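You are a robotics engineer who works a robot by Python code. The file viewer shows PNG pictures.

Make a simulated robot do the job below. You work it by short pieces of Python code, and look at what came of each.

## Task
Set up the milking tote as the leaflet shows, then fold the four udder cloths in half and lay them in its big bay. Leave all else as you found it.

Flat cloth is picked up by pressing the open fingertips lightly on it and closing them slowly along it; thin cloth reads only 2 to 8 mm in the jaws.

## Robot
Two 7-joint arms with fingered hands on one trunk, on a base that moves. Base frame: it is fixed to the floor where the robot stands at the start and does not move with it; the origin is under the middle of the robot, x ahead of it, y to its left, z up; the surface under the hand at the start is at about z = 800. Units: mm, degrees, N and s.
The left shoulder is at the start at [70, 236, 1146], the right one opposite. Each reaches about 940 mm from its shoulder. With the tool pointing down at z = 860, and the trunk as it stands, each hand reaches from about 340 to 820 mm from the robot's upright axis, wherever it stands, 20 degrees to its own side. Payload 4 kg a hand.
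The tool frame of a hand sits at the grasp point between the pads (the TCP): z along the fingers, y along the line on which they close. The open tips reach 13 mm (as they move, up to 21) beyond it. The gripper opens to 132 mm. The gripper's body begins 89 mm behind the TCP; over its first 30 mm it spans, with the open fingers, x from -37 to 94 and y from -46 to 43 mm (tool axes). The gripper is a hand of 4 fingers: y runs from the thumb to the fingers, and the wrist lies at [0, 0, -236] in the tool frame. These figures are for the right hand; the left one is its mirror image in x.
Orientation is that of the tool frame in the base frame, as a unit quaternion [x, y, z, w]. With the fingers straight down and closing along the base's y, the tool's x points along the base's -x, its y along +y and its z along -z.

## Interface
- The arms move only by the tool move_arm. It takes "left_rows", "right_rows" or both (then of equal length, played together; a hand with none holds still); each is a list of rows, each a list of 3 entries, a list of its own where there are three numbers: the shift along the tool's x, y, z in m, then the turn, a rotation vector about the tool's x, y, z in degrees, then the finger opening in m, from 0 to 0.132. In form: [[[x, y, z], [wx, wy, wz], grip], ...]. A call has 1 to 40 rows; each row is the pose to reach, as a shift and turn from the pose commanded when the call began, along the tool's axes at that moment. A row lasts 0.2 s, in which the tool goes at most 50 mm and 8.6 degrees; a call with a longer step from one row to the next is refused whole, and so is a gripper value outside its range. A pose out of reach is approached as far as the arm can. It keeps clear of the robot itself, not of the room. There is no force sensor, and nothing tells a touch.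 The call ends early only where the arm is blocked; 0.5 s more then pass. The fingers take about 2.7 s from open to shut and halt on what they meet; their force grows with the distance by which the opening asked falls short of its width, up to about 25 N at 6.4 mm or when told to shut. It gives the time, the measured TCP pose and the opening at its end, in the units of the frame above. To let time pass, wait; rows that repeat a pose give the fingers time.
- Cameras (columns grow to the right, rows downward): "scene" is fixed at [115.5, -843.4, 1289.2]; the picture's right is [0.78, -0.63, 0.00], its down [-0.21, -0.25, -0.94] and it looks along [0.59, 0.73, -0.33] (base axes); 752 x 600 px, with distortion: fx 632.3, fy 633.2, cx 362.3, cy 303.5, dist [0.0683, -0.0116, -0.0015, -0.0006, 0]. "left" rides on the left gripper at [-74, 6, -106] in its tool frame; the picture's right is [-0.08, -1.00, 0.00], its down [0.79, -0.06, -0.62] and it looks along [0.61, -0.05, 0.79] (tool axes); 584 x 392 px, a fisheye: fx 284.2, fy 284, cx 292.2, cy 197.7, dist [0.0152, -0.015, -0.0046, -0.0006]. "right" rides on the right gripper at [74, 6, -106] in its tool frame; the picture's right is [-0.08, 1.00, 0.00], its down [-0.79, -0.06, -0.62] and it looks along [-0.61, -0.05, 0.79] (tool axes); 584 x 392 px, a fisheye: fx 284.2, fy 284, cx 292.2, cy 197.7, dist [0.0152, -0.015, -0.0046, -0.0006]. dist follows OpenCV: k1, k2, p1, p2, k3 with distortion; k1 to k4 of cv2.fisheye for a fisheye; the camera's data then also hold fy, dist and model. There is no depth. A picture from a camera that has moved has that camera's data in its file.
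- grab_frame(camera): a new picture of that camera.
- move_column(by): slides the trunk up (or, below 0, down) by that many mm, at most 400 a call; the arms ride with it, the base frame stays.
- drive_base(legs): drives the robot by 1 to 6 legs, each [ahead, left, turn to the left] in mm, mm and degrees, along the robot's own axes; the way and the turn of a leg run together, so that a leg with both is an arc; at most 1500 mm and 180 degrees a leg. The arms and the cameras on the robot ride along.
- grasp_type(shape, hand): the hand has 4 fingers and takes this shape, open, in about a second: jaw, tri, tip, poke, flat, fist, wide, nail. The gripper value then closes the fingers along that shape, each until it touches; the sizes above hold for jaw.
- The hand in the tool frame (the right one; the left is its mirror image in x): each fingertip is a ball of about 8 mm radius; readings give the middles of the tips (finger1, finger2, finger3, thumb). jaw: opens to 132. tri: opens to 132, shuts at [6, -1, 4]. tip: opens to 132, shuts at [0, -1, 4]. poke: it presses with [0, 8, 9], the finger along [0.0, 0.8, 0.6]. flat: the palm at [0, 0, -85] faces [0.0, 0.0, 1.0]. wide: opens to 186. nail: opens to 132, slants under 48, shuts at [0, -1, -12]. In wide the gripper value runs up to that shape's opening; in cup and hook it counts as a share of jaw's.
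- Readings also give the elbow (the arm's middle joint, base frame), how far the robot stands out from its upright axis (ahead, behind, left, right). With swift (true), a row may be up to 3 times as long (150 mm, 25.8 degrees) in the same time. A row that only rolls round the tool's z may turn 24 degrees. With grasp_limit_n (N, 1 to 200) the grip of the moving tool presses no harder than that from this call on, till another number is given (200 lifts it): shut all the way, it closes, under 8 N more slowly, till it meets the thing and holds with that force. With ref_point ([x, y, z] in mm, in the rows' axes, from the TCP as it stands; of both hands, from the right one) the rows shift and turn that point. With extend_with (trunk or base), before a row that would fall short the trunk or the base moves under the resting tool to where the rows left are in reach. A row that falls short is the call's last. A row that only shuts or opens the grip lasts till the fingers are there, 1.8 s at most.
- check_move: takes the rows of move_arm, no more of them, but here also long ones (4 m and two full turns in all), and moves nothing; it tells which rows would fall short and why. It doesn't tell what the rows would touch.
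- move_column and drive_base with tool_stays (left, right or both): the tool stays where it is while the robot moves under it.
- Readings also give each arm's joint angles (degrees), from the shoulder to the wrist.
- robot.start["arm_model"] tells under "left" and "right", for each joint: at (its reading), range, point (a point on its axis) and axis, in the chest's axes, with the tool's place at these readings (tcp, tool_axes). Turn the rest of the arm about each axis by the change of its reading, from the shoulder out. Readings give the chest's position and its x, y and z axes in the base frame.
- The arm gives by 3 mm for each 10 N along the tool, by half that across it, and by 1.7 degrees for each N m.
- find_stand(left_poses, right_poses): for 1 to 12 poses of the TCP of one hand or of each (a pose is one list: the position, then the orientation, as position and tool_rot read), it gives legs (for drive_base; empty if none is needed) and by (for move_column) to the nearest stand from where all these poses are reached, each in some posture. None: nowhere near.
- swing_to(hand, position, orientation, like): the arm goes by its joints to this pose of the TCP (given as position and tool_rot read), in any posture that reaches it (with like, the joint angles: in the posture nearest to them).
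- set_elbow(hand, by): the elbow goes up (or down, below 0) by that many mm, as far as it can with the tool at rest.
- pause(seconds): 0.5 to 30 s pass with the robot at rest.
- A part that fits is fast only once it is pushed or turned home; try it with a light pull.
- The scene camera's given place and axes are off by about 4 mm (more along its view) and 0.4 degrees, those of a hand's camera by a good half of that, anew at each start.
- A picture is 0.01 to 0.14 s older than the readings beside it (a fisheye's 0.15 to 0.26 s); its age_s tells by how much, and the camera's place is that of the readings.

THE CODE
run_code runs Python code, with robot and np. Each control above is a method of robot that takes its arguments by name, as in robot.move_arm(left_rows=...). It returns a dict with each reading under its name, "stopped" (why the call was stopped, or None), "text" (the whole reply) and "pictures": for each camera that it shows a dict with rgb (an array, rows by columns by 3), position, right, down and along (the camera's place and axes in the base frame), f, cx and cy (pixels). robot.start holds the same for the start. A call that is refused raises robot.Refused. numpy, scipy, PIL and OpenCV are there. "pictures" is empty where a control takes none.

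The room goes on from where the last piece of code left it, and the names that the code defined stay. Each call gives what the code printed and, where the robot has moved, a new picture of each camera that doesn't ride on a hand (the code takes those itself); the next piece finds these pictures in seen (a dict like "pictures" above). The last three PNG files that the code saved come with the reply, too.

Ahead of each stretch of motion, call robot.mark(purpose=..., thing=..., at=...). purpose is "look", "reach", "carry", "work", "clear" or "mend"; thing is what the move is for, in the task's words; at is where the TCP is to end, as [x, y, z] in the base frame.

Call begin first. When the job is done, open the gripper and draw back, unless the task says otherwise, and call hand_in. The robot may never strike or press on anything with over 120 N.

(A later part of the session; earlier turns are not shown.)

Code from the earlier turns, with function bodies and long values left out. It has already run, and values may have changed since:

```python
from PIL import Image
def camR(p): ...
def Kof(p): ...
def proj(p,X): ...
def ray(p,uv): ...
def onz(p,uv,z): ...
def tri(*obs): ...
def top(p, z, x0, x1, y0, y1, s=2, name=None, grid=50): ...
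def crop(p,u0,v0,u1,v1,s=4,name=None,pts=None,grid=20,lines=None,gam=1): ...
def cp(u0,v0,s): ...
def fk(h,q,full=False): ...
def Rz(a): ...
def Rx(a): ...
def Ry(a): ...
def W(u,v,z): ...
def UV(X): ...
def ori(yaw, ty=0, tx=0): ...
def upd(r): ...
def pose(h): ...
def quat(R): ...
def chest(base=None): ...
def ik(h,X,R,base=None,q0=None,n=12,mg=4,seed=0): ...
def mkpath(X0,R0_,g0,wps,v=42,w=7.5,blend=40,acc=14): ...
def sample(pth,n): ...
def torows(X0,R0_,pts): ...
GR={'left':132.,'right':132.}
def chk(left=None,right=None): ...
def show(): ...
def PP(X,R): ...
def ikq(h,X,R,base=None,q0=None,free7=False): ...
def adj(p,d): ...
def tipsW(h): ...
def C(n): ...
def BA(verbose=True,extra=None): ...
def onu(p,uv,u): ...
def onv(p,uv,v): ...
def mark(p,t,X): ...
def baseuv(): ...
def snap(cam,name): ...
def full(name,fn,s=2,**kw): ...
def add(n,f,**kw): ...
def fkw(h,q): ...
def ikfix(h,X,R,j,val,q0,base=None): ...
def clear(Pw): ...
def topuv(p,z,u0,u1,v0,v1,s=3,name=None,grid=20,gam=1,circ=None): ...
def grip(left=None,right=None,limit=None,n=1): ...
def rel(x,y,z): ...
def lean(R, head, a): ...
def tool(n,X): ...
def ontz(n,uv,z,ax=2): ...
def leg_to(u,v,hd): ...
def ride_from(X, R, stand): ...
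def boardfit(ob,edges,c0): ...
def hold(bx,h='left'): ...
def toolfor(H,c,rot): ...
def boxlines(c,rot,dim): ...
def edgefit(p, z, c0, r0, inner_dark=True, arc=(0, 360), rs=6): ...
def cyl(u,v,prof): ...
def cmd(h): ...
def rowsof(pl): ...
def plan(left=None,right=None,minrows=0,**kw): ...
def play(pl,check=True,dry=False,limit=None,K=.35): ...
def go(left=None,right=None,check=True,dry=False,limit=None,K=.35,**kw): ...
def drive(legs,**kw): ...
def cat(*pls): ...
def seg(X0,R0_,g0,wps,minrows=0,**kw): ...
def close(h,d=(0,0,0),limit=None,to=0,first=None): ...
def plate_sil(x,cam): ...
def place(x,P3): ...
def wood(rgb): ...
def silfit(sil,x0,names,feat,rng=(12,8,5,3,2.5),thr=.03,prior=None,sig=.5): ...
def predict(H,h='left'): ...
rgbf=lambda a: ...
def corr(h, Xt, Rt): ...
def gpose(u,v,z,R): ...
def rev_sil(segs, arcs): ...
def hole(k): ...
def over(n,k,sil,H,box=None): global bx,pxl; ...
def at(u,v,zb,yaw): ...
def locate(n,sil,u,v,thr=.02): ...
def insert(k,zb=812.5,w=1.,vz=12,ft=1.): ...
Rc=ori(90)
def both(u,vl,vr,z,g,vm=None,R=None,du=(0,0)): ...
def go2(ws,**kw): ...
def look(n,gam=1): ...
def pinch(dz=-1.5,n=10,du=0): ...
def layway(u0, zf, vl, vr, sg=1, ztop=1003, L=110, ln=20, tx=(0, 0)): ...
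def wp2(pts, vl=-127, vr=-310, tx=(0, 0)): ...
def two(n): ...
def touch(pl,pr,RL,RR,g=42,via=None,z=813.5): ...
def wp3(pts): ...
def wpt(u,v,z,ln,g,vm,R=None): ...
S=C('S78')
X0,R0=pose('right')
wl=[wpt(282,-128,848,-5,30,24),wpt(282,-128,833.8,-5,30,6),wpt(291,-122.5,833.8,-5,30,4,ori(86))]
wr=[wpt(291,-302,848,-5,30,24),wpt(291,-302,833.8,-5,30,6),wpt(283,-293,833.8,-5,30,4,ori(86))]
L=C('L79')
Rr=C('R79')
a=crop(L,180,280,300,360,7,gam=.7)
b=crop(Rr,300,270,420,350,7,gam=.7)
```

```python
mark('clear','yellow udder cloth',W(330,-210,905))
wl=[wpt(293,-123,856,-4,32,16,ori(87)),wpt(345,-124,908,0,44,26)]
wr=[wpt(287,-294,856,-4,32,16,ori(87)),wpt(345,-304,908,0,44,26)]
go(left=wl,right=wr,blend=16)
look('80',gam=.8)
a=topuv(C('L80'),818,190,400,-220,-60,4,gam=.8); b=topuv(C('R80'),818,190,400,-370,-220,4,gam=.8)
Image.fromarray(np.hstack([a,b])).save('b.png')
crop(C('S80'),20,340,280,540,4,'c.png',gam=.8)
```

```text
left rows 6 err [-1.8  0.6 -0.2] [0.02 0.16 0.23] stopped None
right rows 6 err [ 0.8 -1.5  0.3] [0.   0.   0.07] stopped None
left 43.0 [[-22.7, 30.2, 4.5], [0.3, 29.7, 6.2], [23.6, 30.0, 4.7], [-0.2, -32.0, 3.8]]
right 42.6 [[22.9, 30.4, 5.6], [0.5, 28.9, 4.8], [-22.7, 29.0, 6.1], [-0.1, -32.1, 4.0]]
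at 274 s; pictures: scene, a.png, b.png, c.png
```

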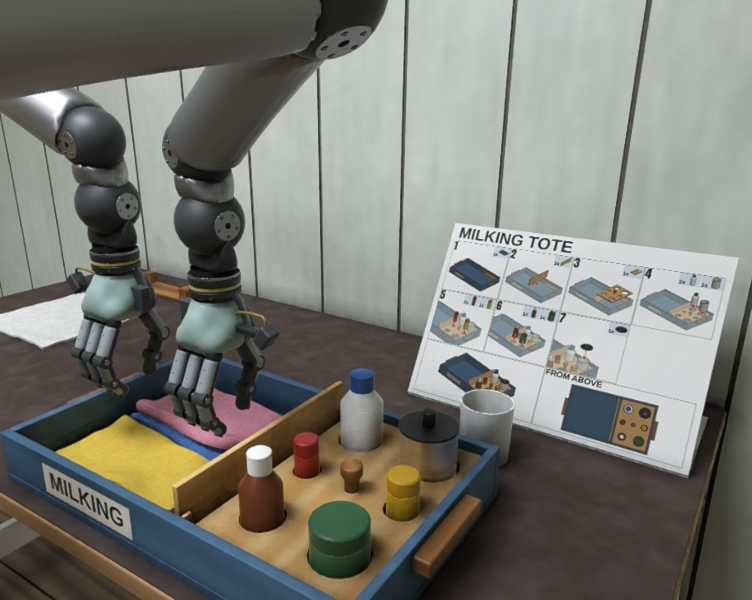

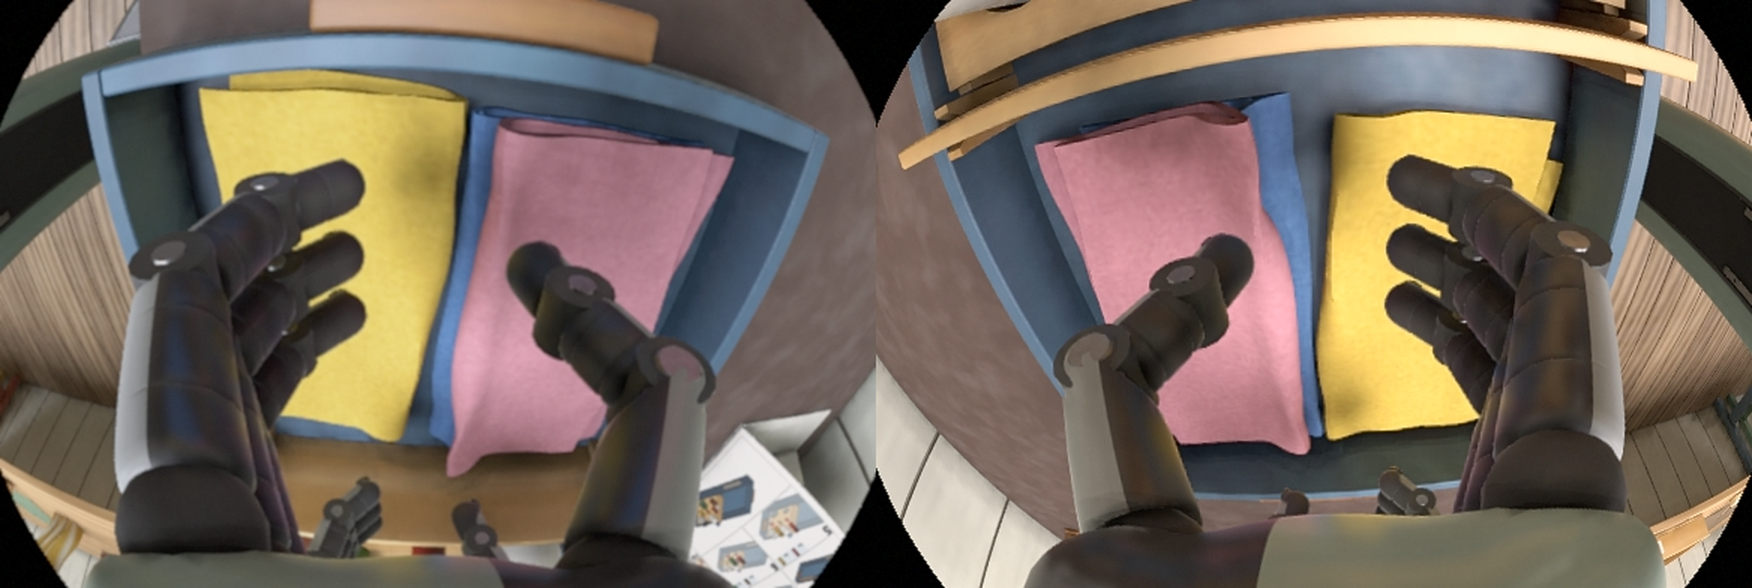

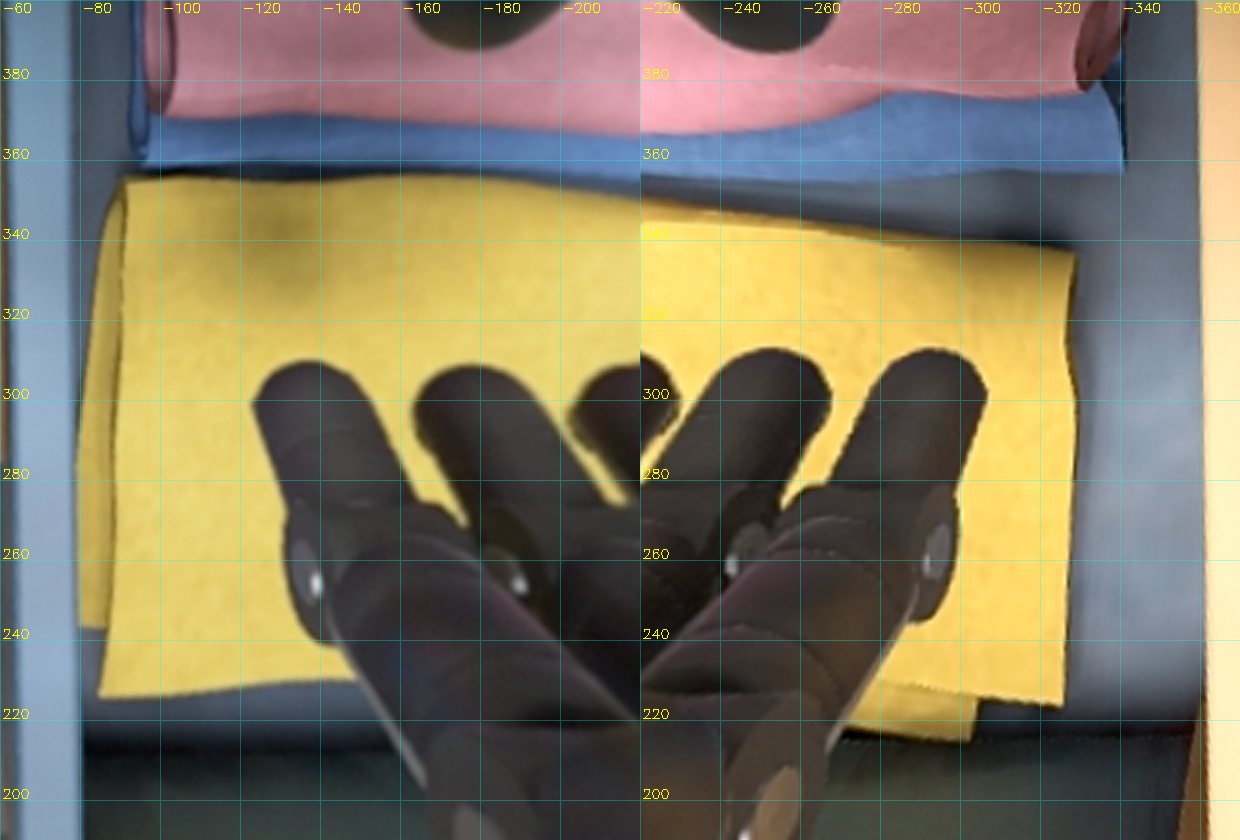

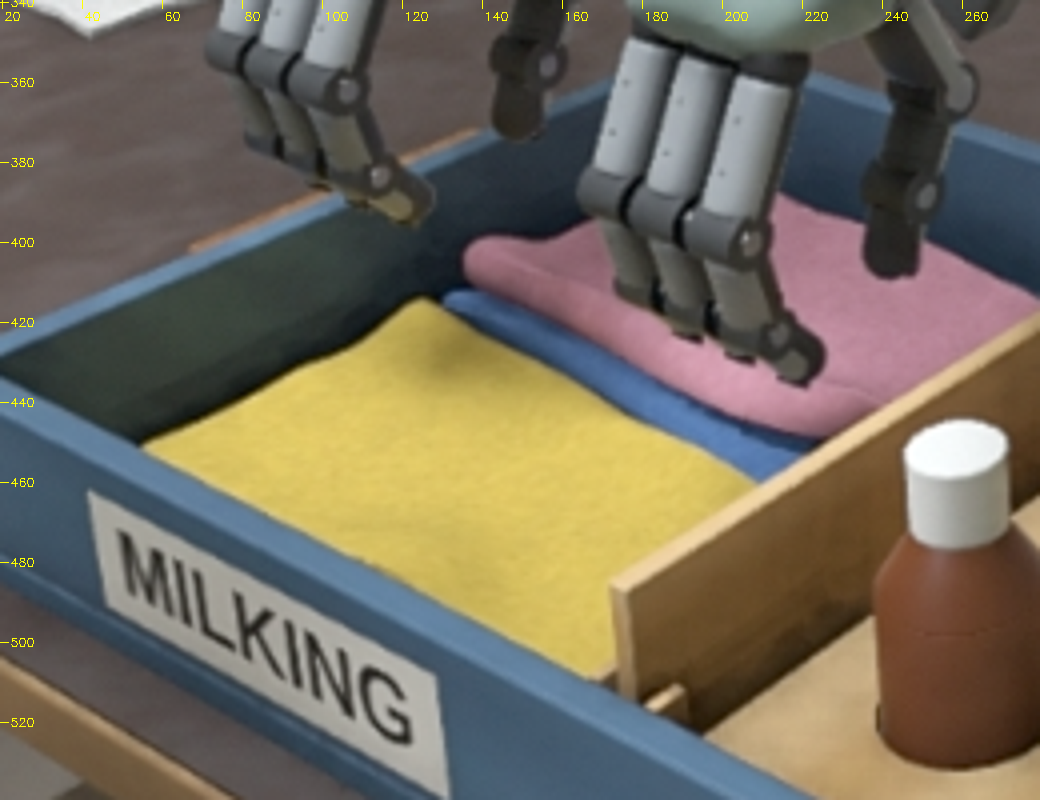

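```python
mark('reach','white udder cloth',W(570,430,814))
drive([leg_to(0,315,0.4)]); show()
look('81')
a=topuv(C('L72'),806,420,730,280,590,2.5); b=topuv(C('R72'),806,420,730,280,590,2.5)
Image.fromarray(np.hstack([a,b])).save('b.png')
a=topuv(C('L81'),806,420,730,280,590,2.5); b=topuv(C('R81'),806,420,730,280,590,2.5)
Image.fromarray(np.hstack([a,b])).save('c.png')
```

```text
left uvz [484.4 371.5 907.2] yaw 90.4 z [-0. -0. -1.] grip 43.2 q [103.2, 12.6, -120.8, 101.7, -60.4, 7.0, -2.5] elbow [ 407.  609. 1357.]
right uvz [487.3 188.4 907.6] yaw 90.2 z [ 0.   -0.01 -1.  ] grip 42.6 q [104.2, 26.9, -122.9, 108.4, -61.3, 3.7, -11.0] elbow [ 389.  -47. 1359.]
base uv [ -1.64 318.96] hd 0.7 chest z 1294.2 t 277.1 stopped None
left 43.2 [[-22.7, 30.2, 4.5], [0.3, 29.7, 6.2], [23.6, 30.0, 4.7], [-0.2, -32.0, 3.8]]
right 42.6 [[22.9, 30.4, 5.6], [0.0, 30.4, 5.5], [-22.7, 29.0, 6.1], [-0.1, -32.1, 4.0]]
at 277 s; pictures: scene, a.png, b.png, c.png
```

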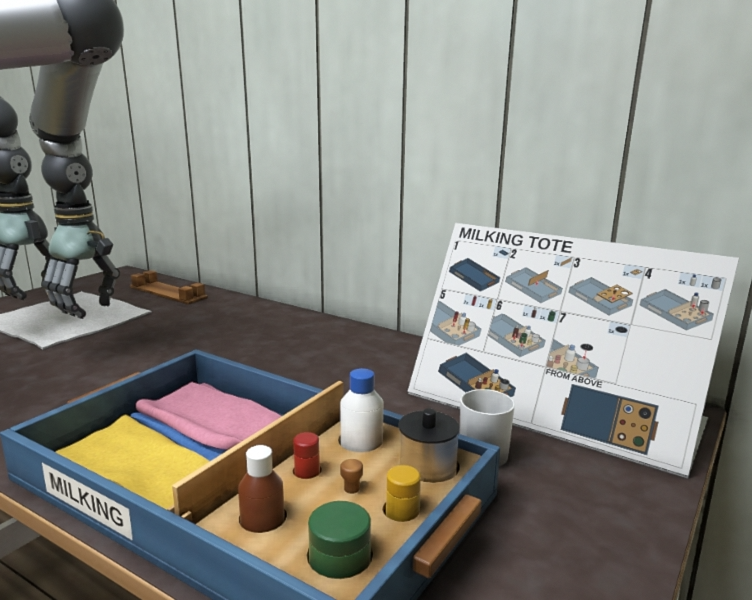

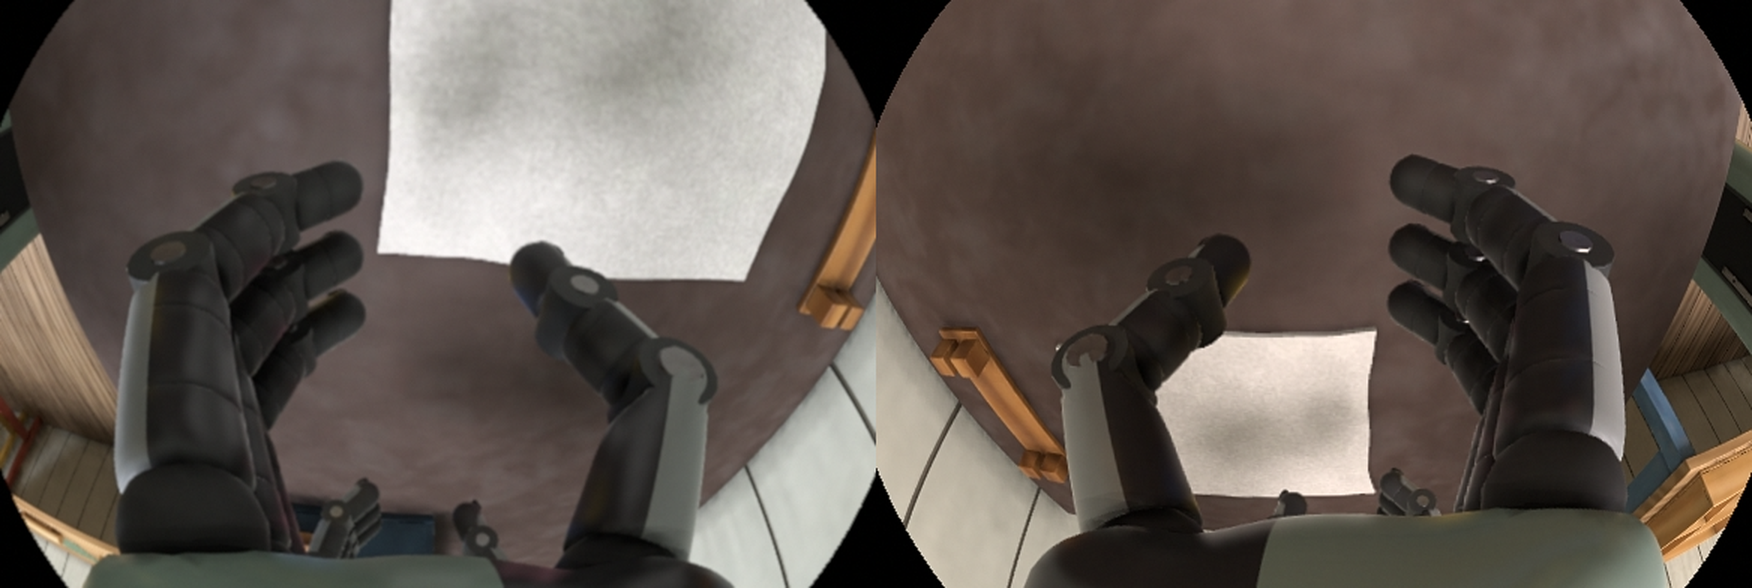

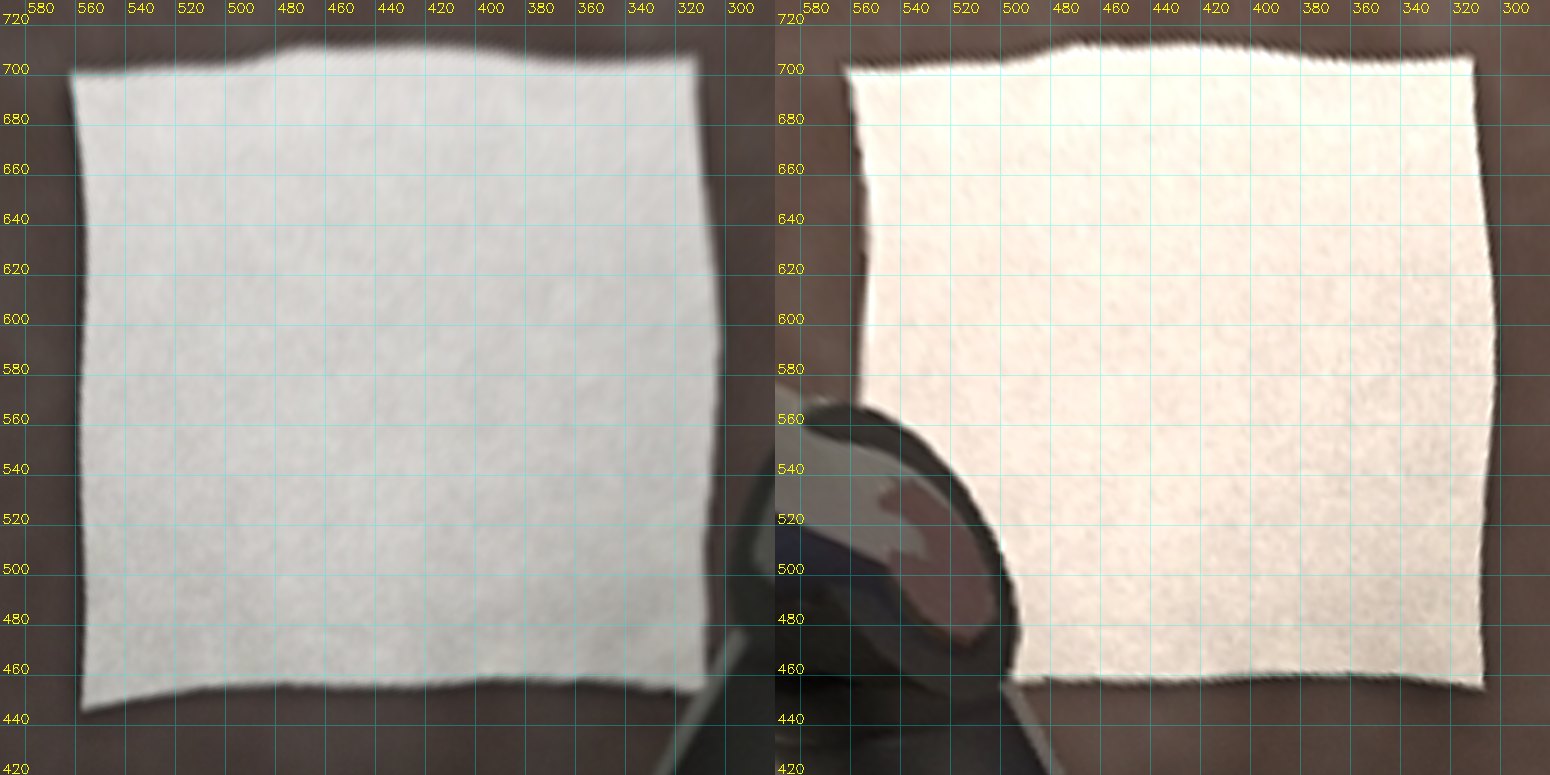

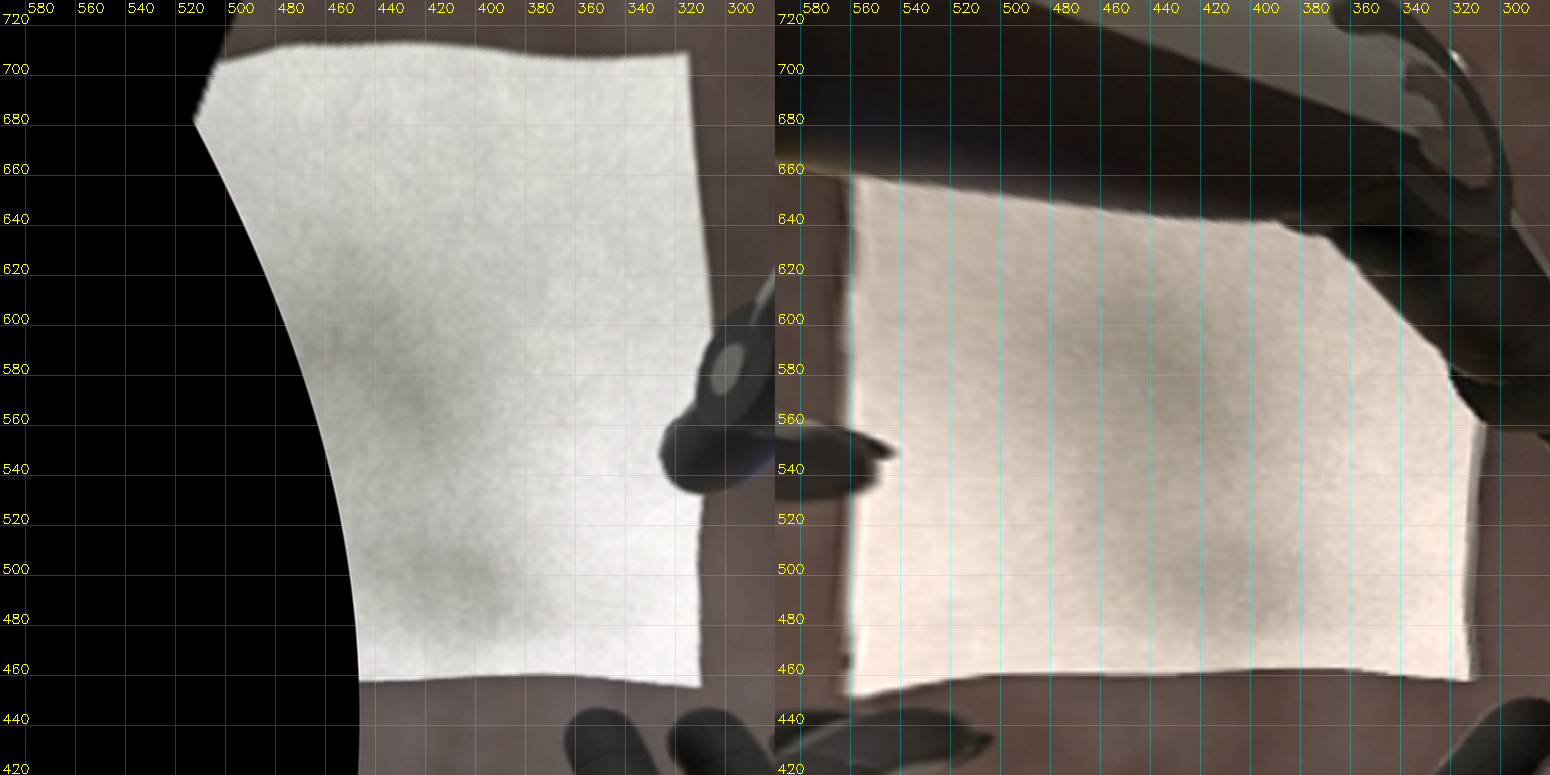

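```python
RL=ori(91,tx=-1.5); RR=ori(91,tx=-2.3)
touch((568,520),(572.5,339),RL,RR,g=46,via={'left':(552,492,880),'right':(556,311,880)},z=814)
show(); look('82')
for h in('left','right'): print(h,[round(float(t[2]),1) for t in tipsW(h)])
a=topuv(C('L82'),806,430,730,430,580,3); b=topuv(C('R82'),806,430,730,280,430,3)
Image.fromarray(np.hstack([a,b])).save('b.png')
```

```text
left rows 10 err [ 1.6 -2.8  3.1] [ 0.25 -0.47  0.06] stopped None
right rows 10 err [ 1.4 -1.   3.6] [ 0.26 -0.12  0.21] stopped None
left uvz [569.6 517.2 817.1] yaw 91.1 z [-0.02  0.   -1.  ] grip 45.1 q [91.6, 24.5, -125.6, 80.8, -56.3, 7.3, -31.6] elbow [ 393.  678. 1290.]
right uvz [573.9 338.  817.6] yaw 91.2 z [-0.04  0.   -1.  ] grip 45.4 q [88.1, -4.7, -124.6, 60.6, -58.6, 16.2, -20.8] elbow [ 418.  141. 1268.]
base uv [  4.24 319.09] hd 0.7 chest z 1295.6 t 279.5 stopped None
left 45.1 [[-22.7, 30.2, 4.5], [0.3, 29.7, 6.2], [23.6, 30.0, 4.7], [-0.2, -32.3, 4.1]]
right 45.4 [[22.9, 30.4, 5.6], [0.4, 30.9, 5.4], [-22.2, 31.1, 5.9], [-0.1, -32.1, 4.0]]
left [813.2, 811.4, 812.8, 812.4]
right [813.1, 813.4, 813.0, 812.4]
at 279 s; pictures: scene, a.png, b.png
```

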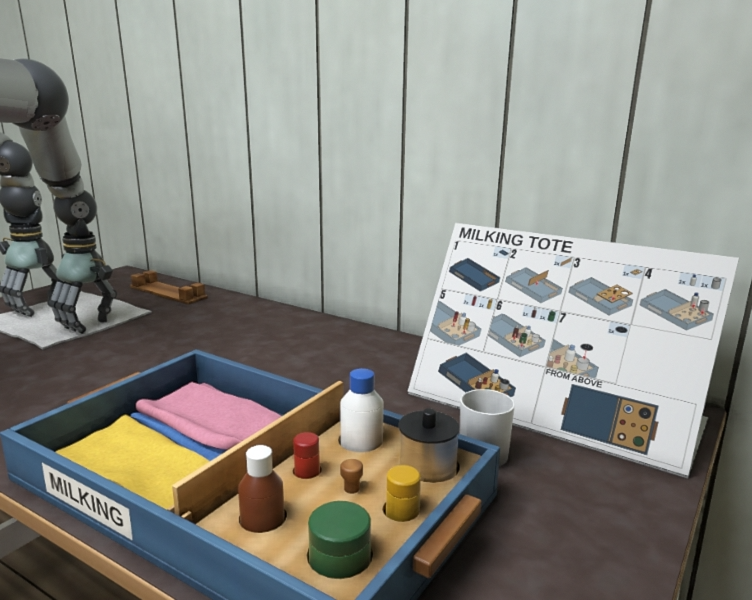

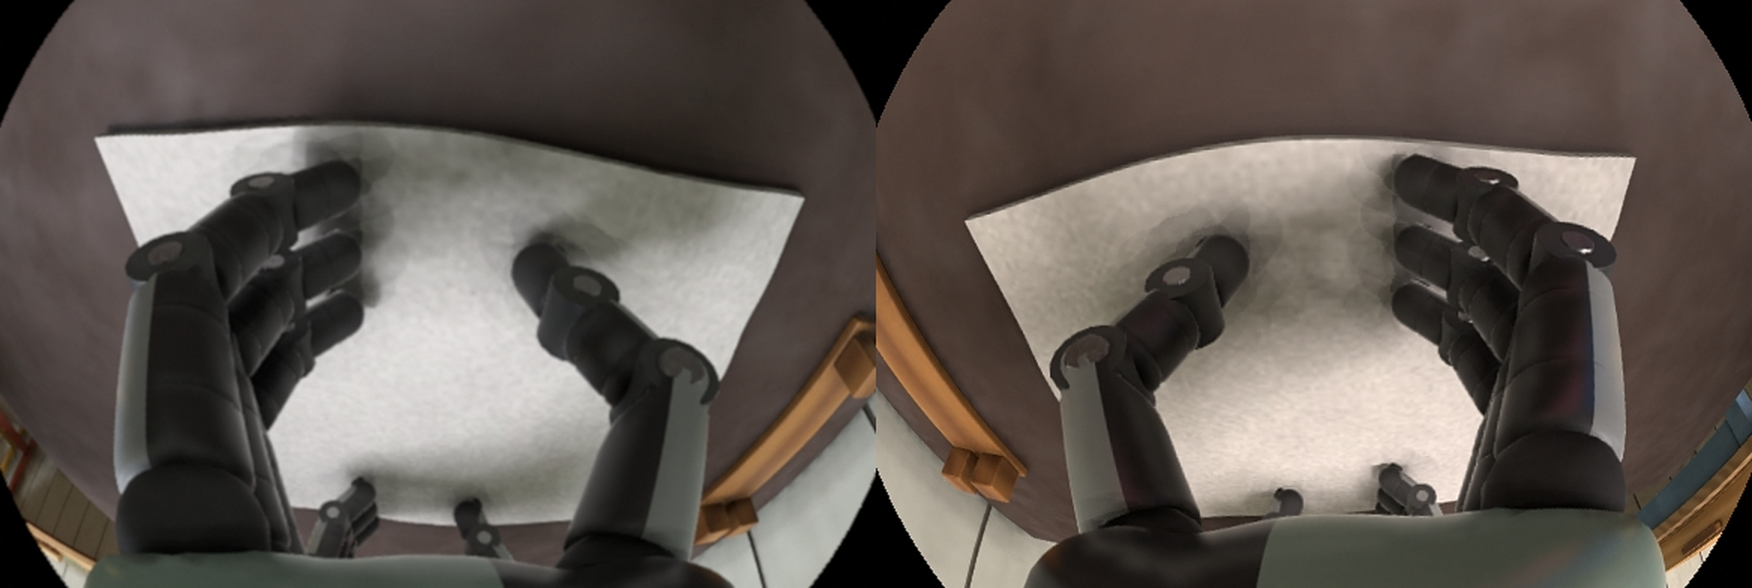

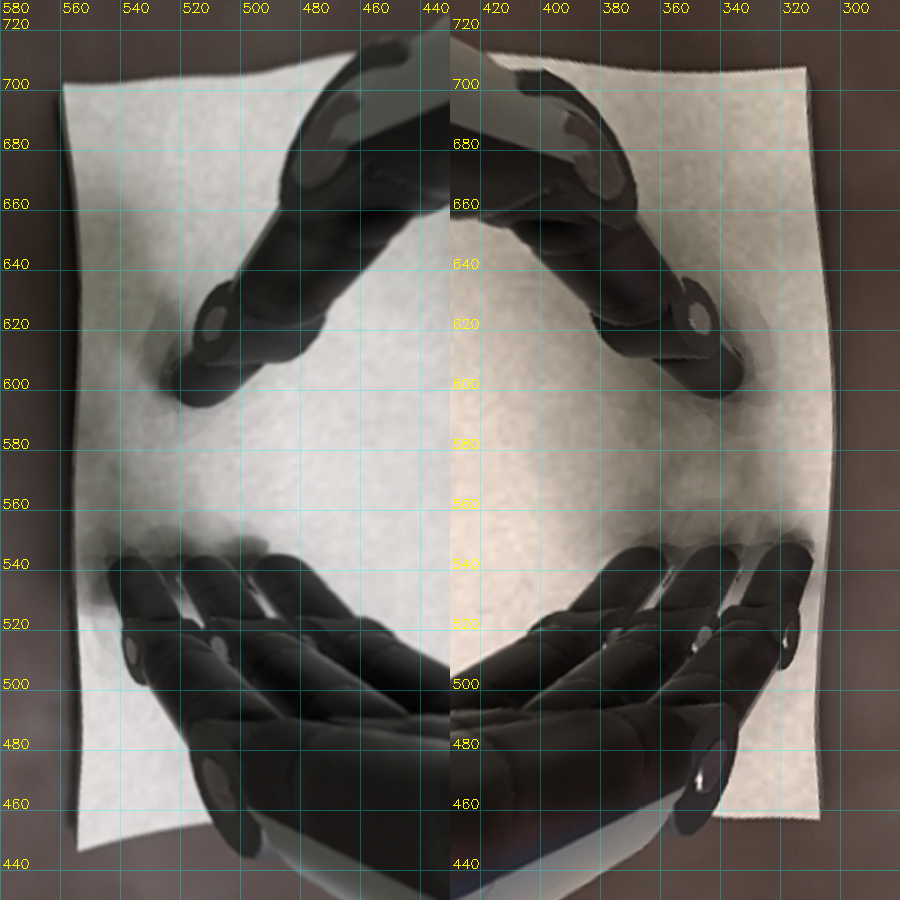

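```python
def pinch2(dz=-1.5,n=10,limit=12):
    pl={}
    for h in('left','right'):
        X,R=cmd(h); g=GR[h]
        pl[h]=[(X+W(0,0,dz*min(1,(i+1)/4)),R,max(0,g*(1-(i+1)/n))) for i in range(n+1)]
    return play(pl,check=False,K=0,limit=limit)
pinch2(n=9)
show(); look('83')
a=topuv(C('L83'),806,440,720,430,580,3); b=topuv(C('R83'),806,440,720,280,430,3)
Image.fromarray(np.hstack([a,b])).save('b.png')
a=crop(C('L83'),220,90,360,260,5,gam=1); b=crop(C('R83'),220,90,360,260,5,gam=1)
Image.fromarray(np.hstack([a,b])).save('c.png')
```

```text
left rows 10 err [-2.1 -2.3  2.8] [ 0.13 -0.12 -0.1 ] stopped None
right rows 10 err [-2.6 -0.9  2.9] [0.31 0.2  0.31] stopped None
left uvz [565.9 517.7 815.3] yaw 90.9 z [-0.02  0.   -1.  ] grip 9.4 q [91.4, 24.4, -125.6, 80.6, -56.3, 7.7, -31.8] elbow [ 396.  678. 1286.]
right uvz [569.9 338.1 815.4] yaw 91.3 z [-0.04  0.   -1.  ] grip 11.0 q [87.7, -5.0, -124.8, 59.8, -58.7, 16.8, -21.1] elbow [ 416.  143. 1264.]
base uv [  4.24 319.09] hd 0.7 chest z 1295.8 t 282.4 stopped None
left 9.4 [[-22.6, 10.0, 3.7], [-0.3, 11.5, 5.1], [22.4, 9.8, 4.4], [-0.3, -7.3, -0.2]]
right 11.0 [[22.6, 10.0, 3.7], [-0.7, 14.0, 4.9], [-23.2, 10.1, 3.9], [-0.3, -6.7, -0.3]]
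at 282 s; pictures: scene, a.png, b.png, c.png
```

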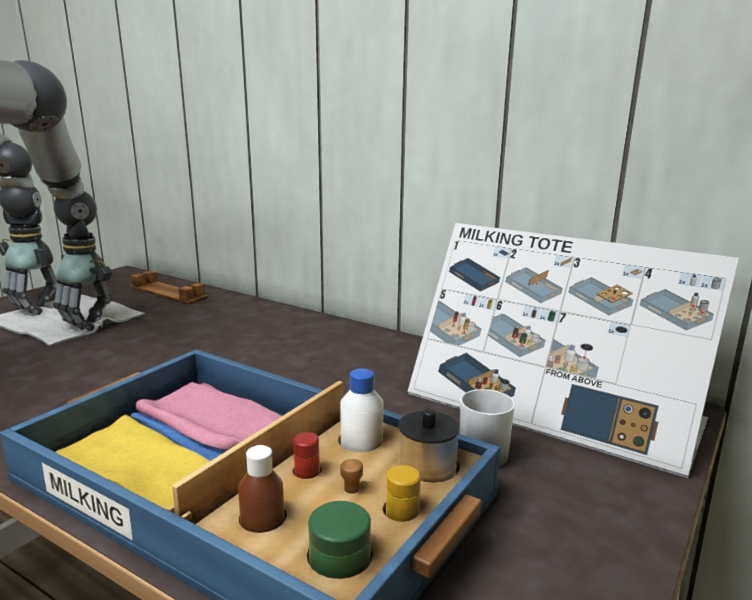

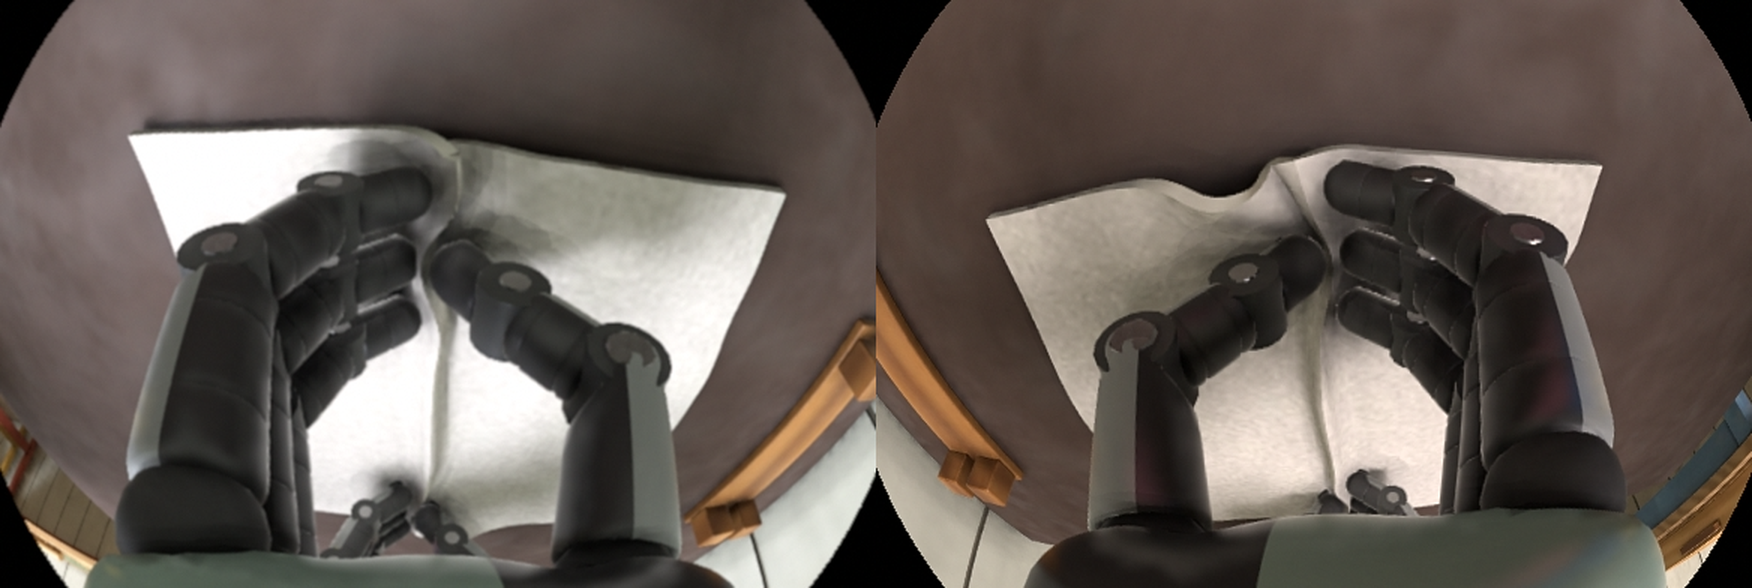

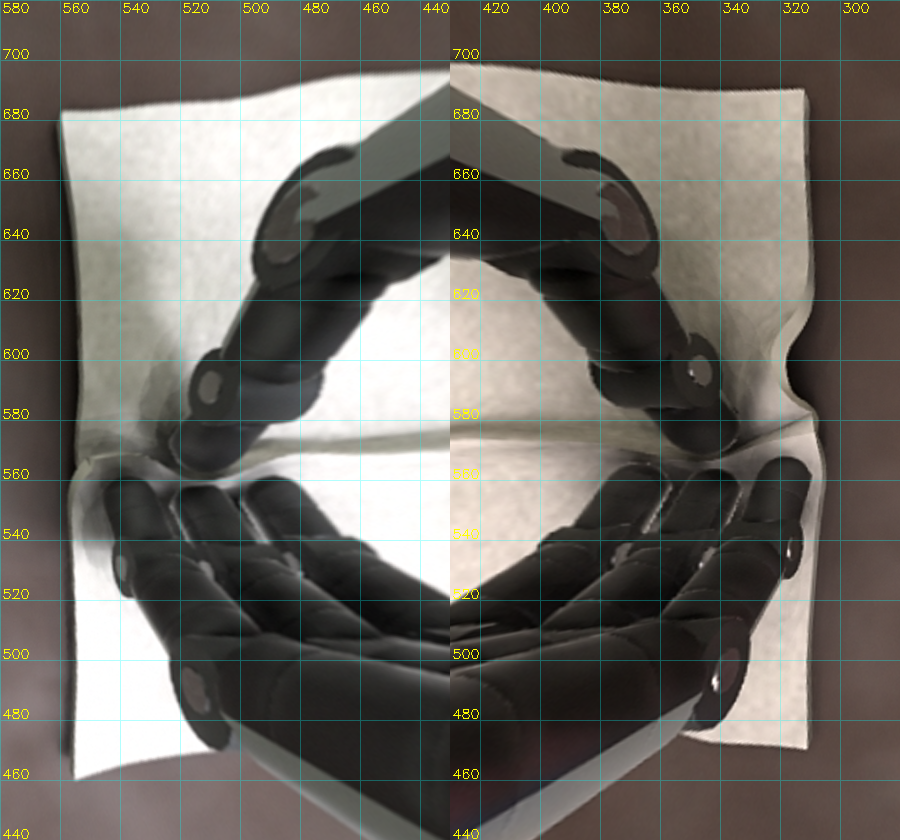

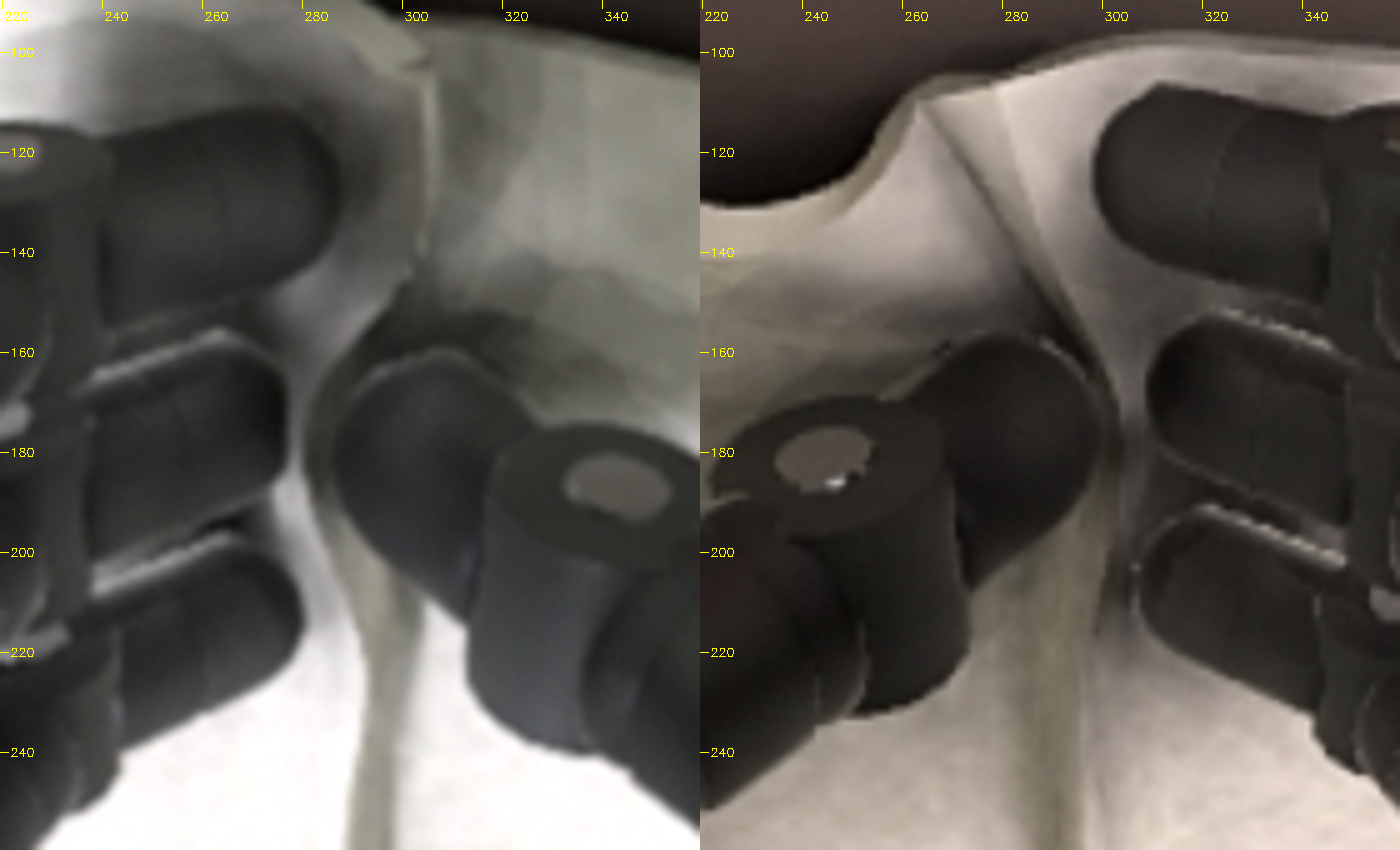

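```python
mark('work','white udder cloth: fold in half by lifting its middle',W(520,428,1025))
go(left=[(W(567,519,866),ori(90.7,tx=-1),0,13)],right=[(W(570.5,339,866),ori(90.7,tx=-1.5),0,13)])
look('84')
a=crop(C('L84'),220,70,360,260,4,gam=1); b=crop(C('R84'),220,70,360,260,4,gam=1)
Image.fromarray(np.hstack([a,b])).save('b.png')
crop(C('S84'),0,230,180,380,6,'c.png')
```

```text
left rows 5 err [ 0.9 -2.8  2.3] [0.1  0.21 0.11] stopped None
right rows 5 err [-1.1 -1.6  1. ] [ 0.08  0.13 -0.06] stopped None
left 2.7 [[-23.8, 3.1, 2.3], [-0.2, 12.0, 6.1], [23.1, 6.1, 3.7], [-0.7, -5.9, 2.0]]
right 5.0 [[23.1, 5.1, 3.1], [-0.1, 13.2, 5.3], [-23.1, 6.5, 5.1], [-0.1, -6.0, 1.0]]
at 285 s; pictures: scene, a.png, b.png, c.png
```

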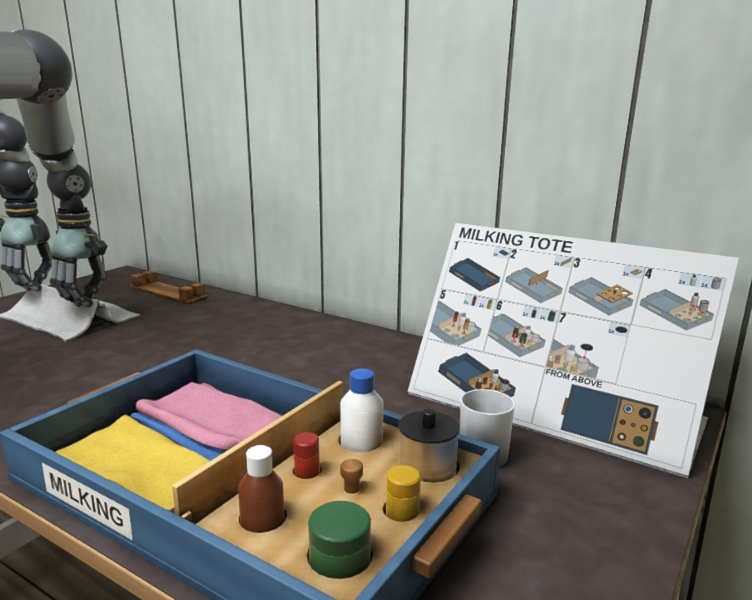

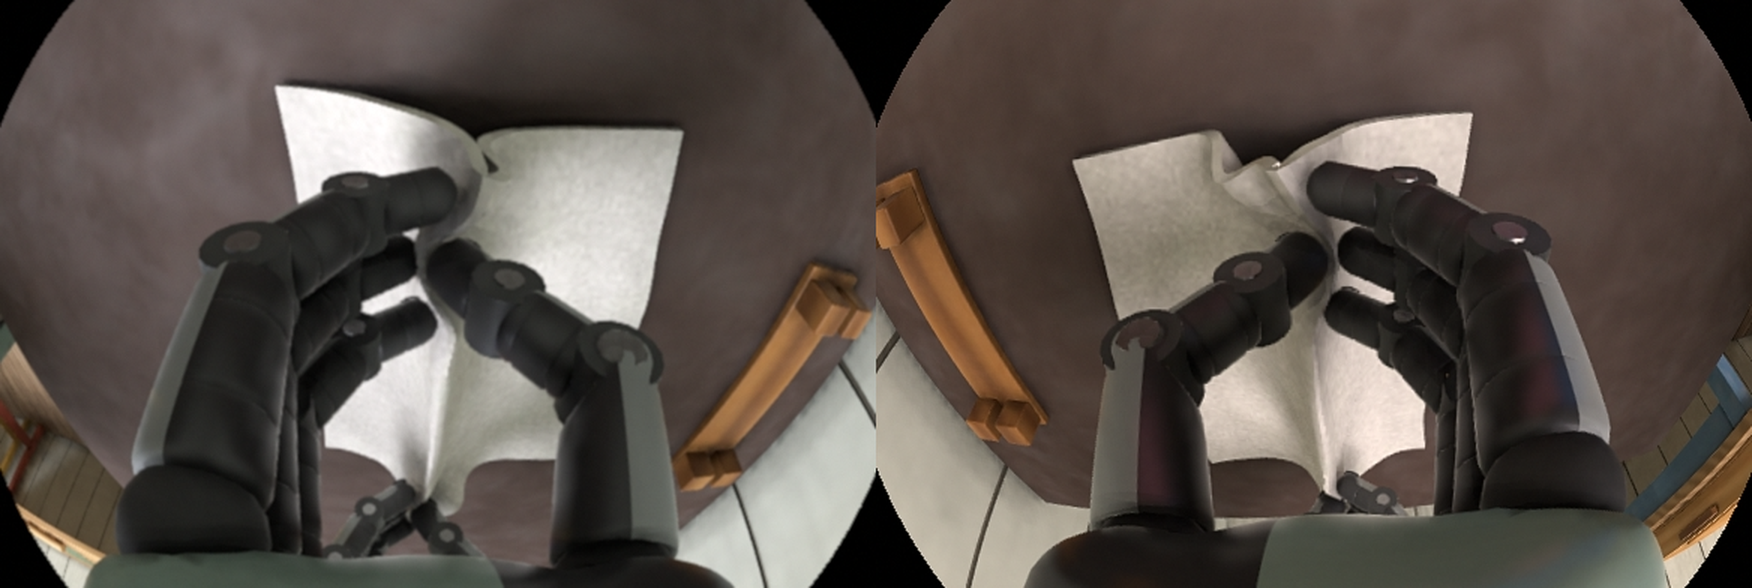

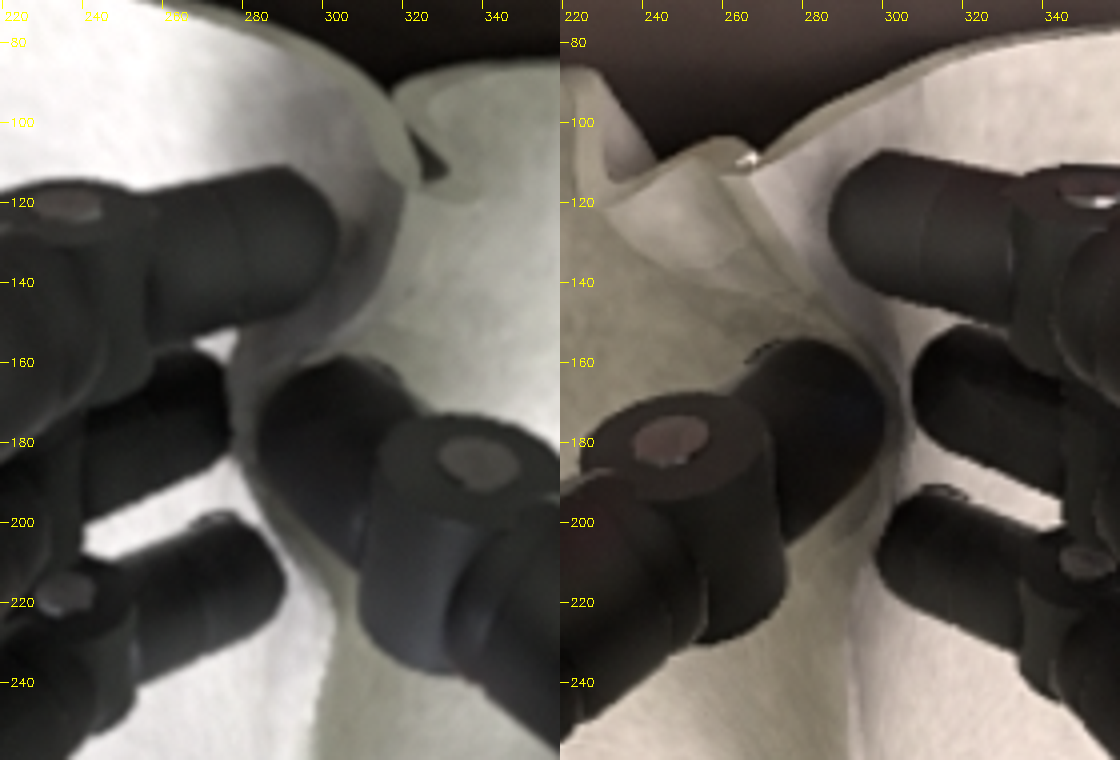

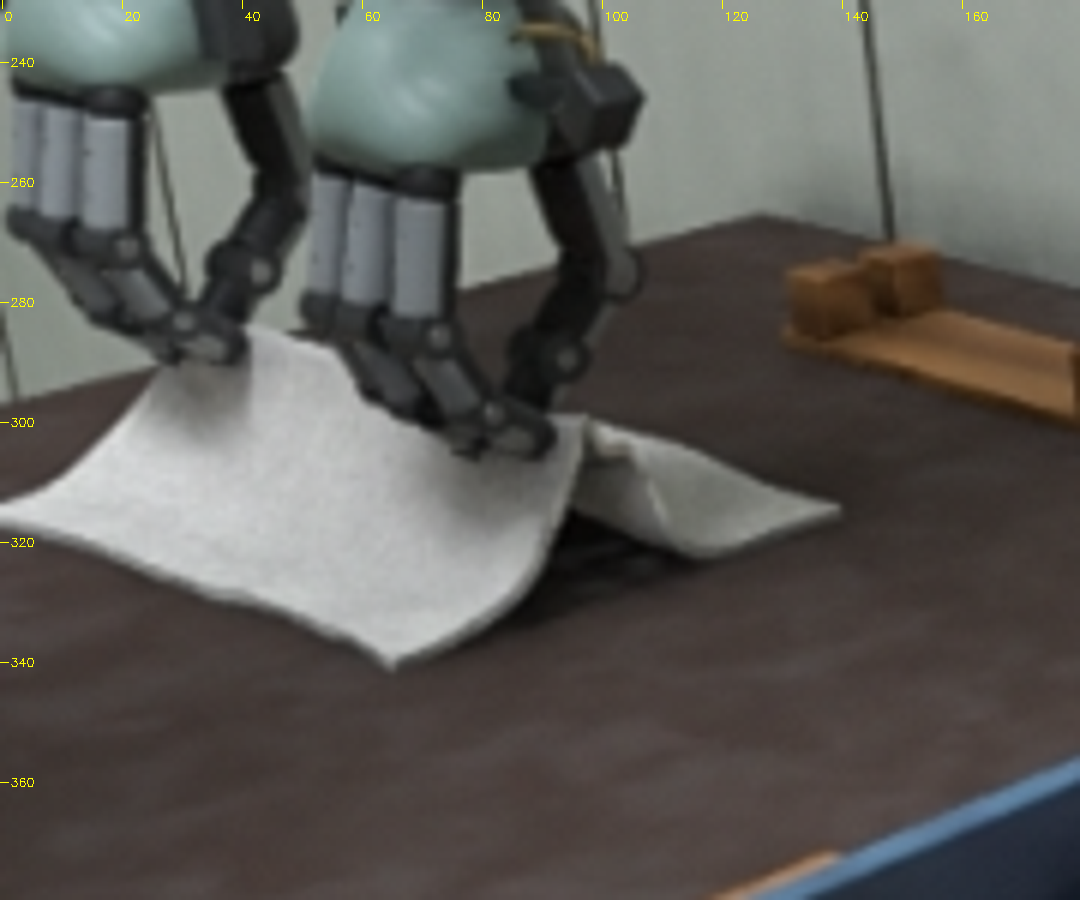

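```python
go(left=[(W(560,515,975),Rc,0,26),(W(420,410,1028),Rc,0,30)],right=[(W(562,336,975),Rc,0,26),(W(420,232,1028),Rc,0,30)],acc=10,blend=50)
show(); look('85')
```

```text
left rows 13 err [ 0.4 -2.8  0.7] [ 0.23 -0.12 -0.18] stopped None
right rows 13 err [ 0.6 -3.9  1.2] [ 0.57 -0.    0.23] stopped None
left uvz [ 420.4  407.2 1028.7] yaw 89.8 z [ 0.  0. -1.] grip 2.2 q [116.2, 24.4, -110.9, 122.8, -69.4, 14.6, 6.1] elbow [ 368.  676. 1429.]
right uvz [ 420.6  228.1 1029.2] yaw 90.2 z [ 0.    0.01 -1.  ] grip 2.7 q [117.2, 26.3, -112.2, 124.1, -68.2, 14.6, 6.2] elbow [ 366.  -41. 1433.]
base uv [  4.24 319.09] hd 0.7 chest z 1294.6 t 287.7 stopped None
left 2.2 [[-23.0, 2.5, 2.8], [-0.2, 12.0, 6.1], [22.9, 5.0, 2.6], [0.1, -7.4, 1.1]]
right 2.7 [[23.4, 4.1, 4.4], [-0.1, 13.2, 5.3], [-23.2, 5.3, 4.1], [0.3, -6.9, 2.1]]
at 288 s; pictures: scene, a.png
```

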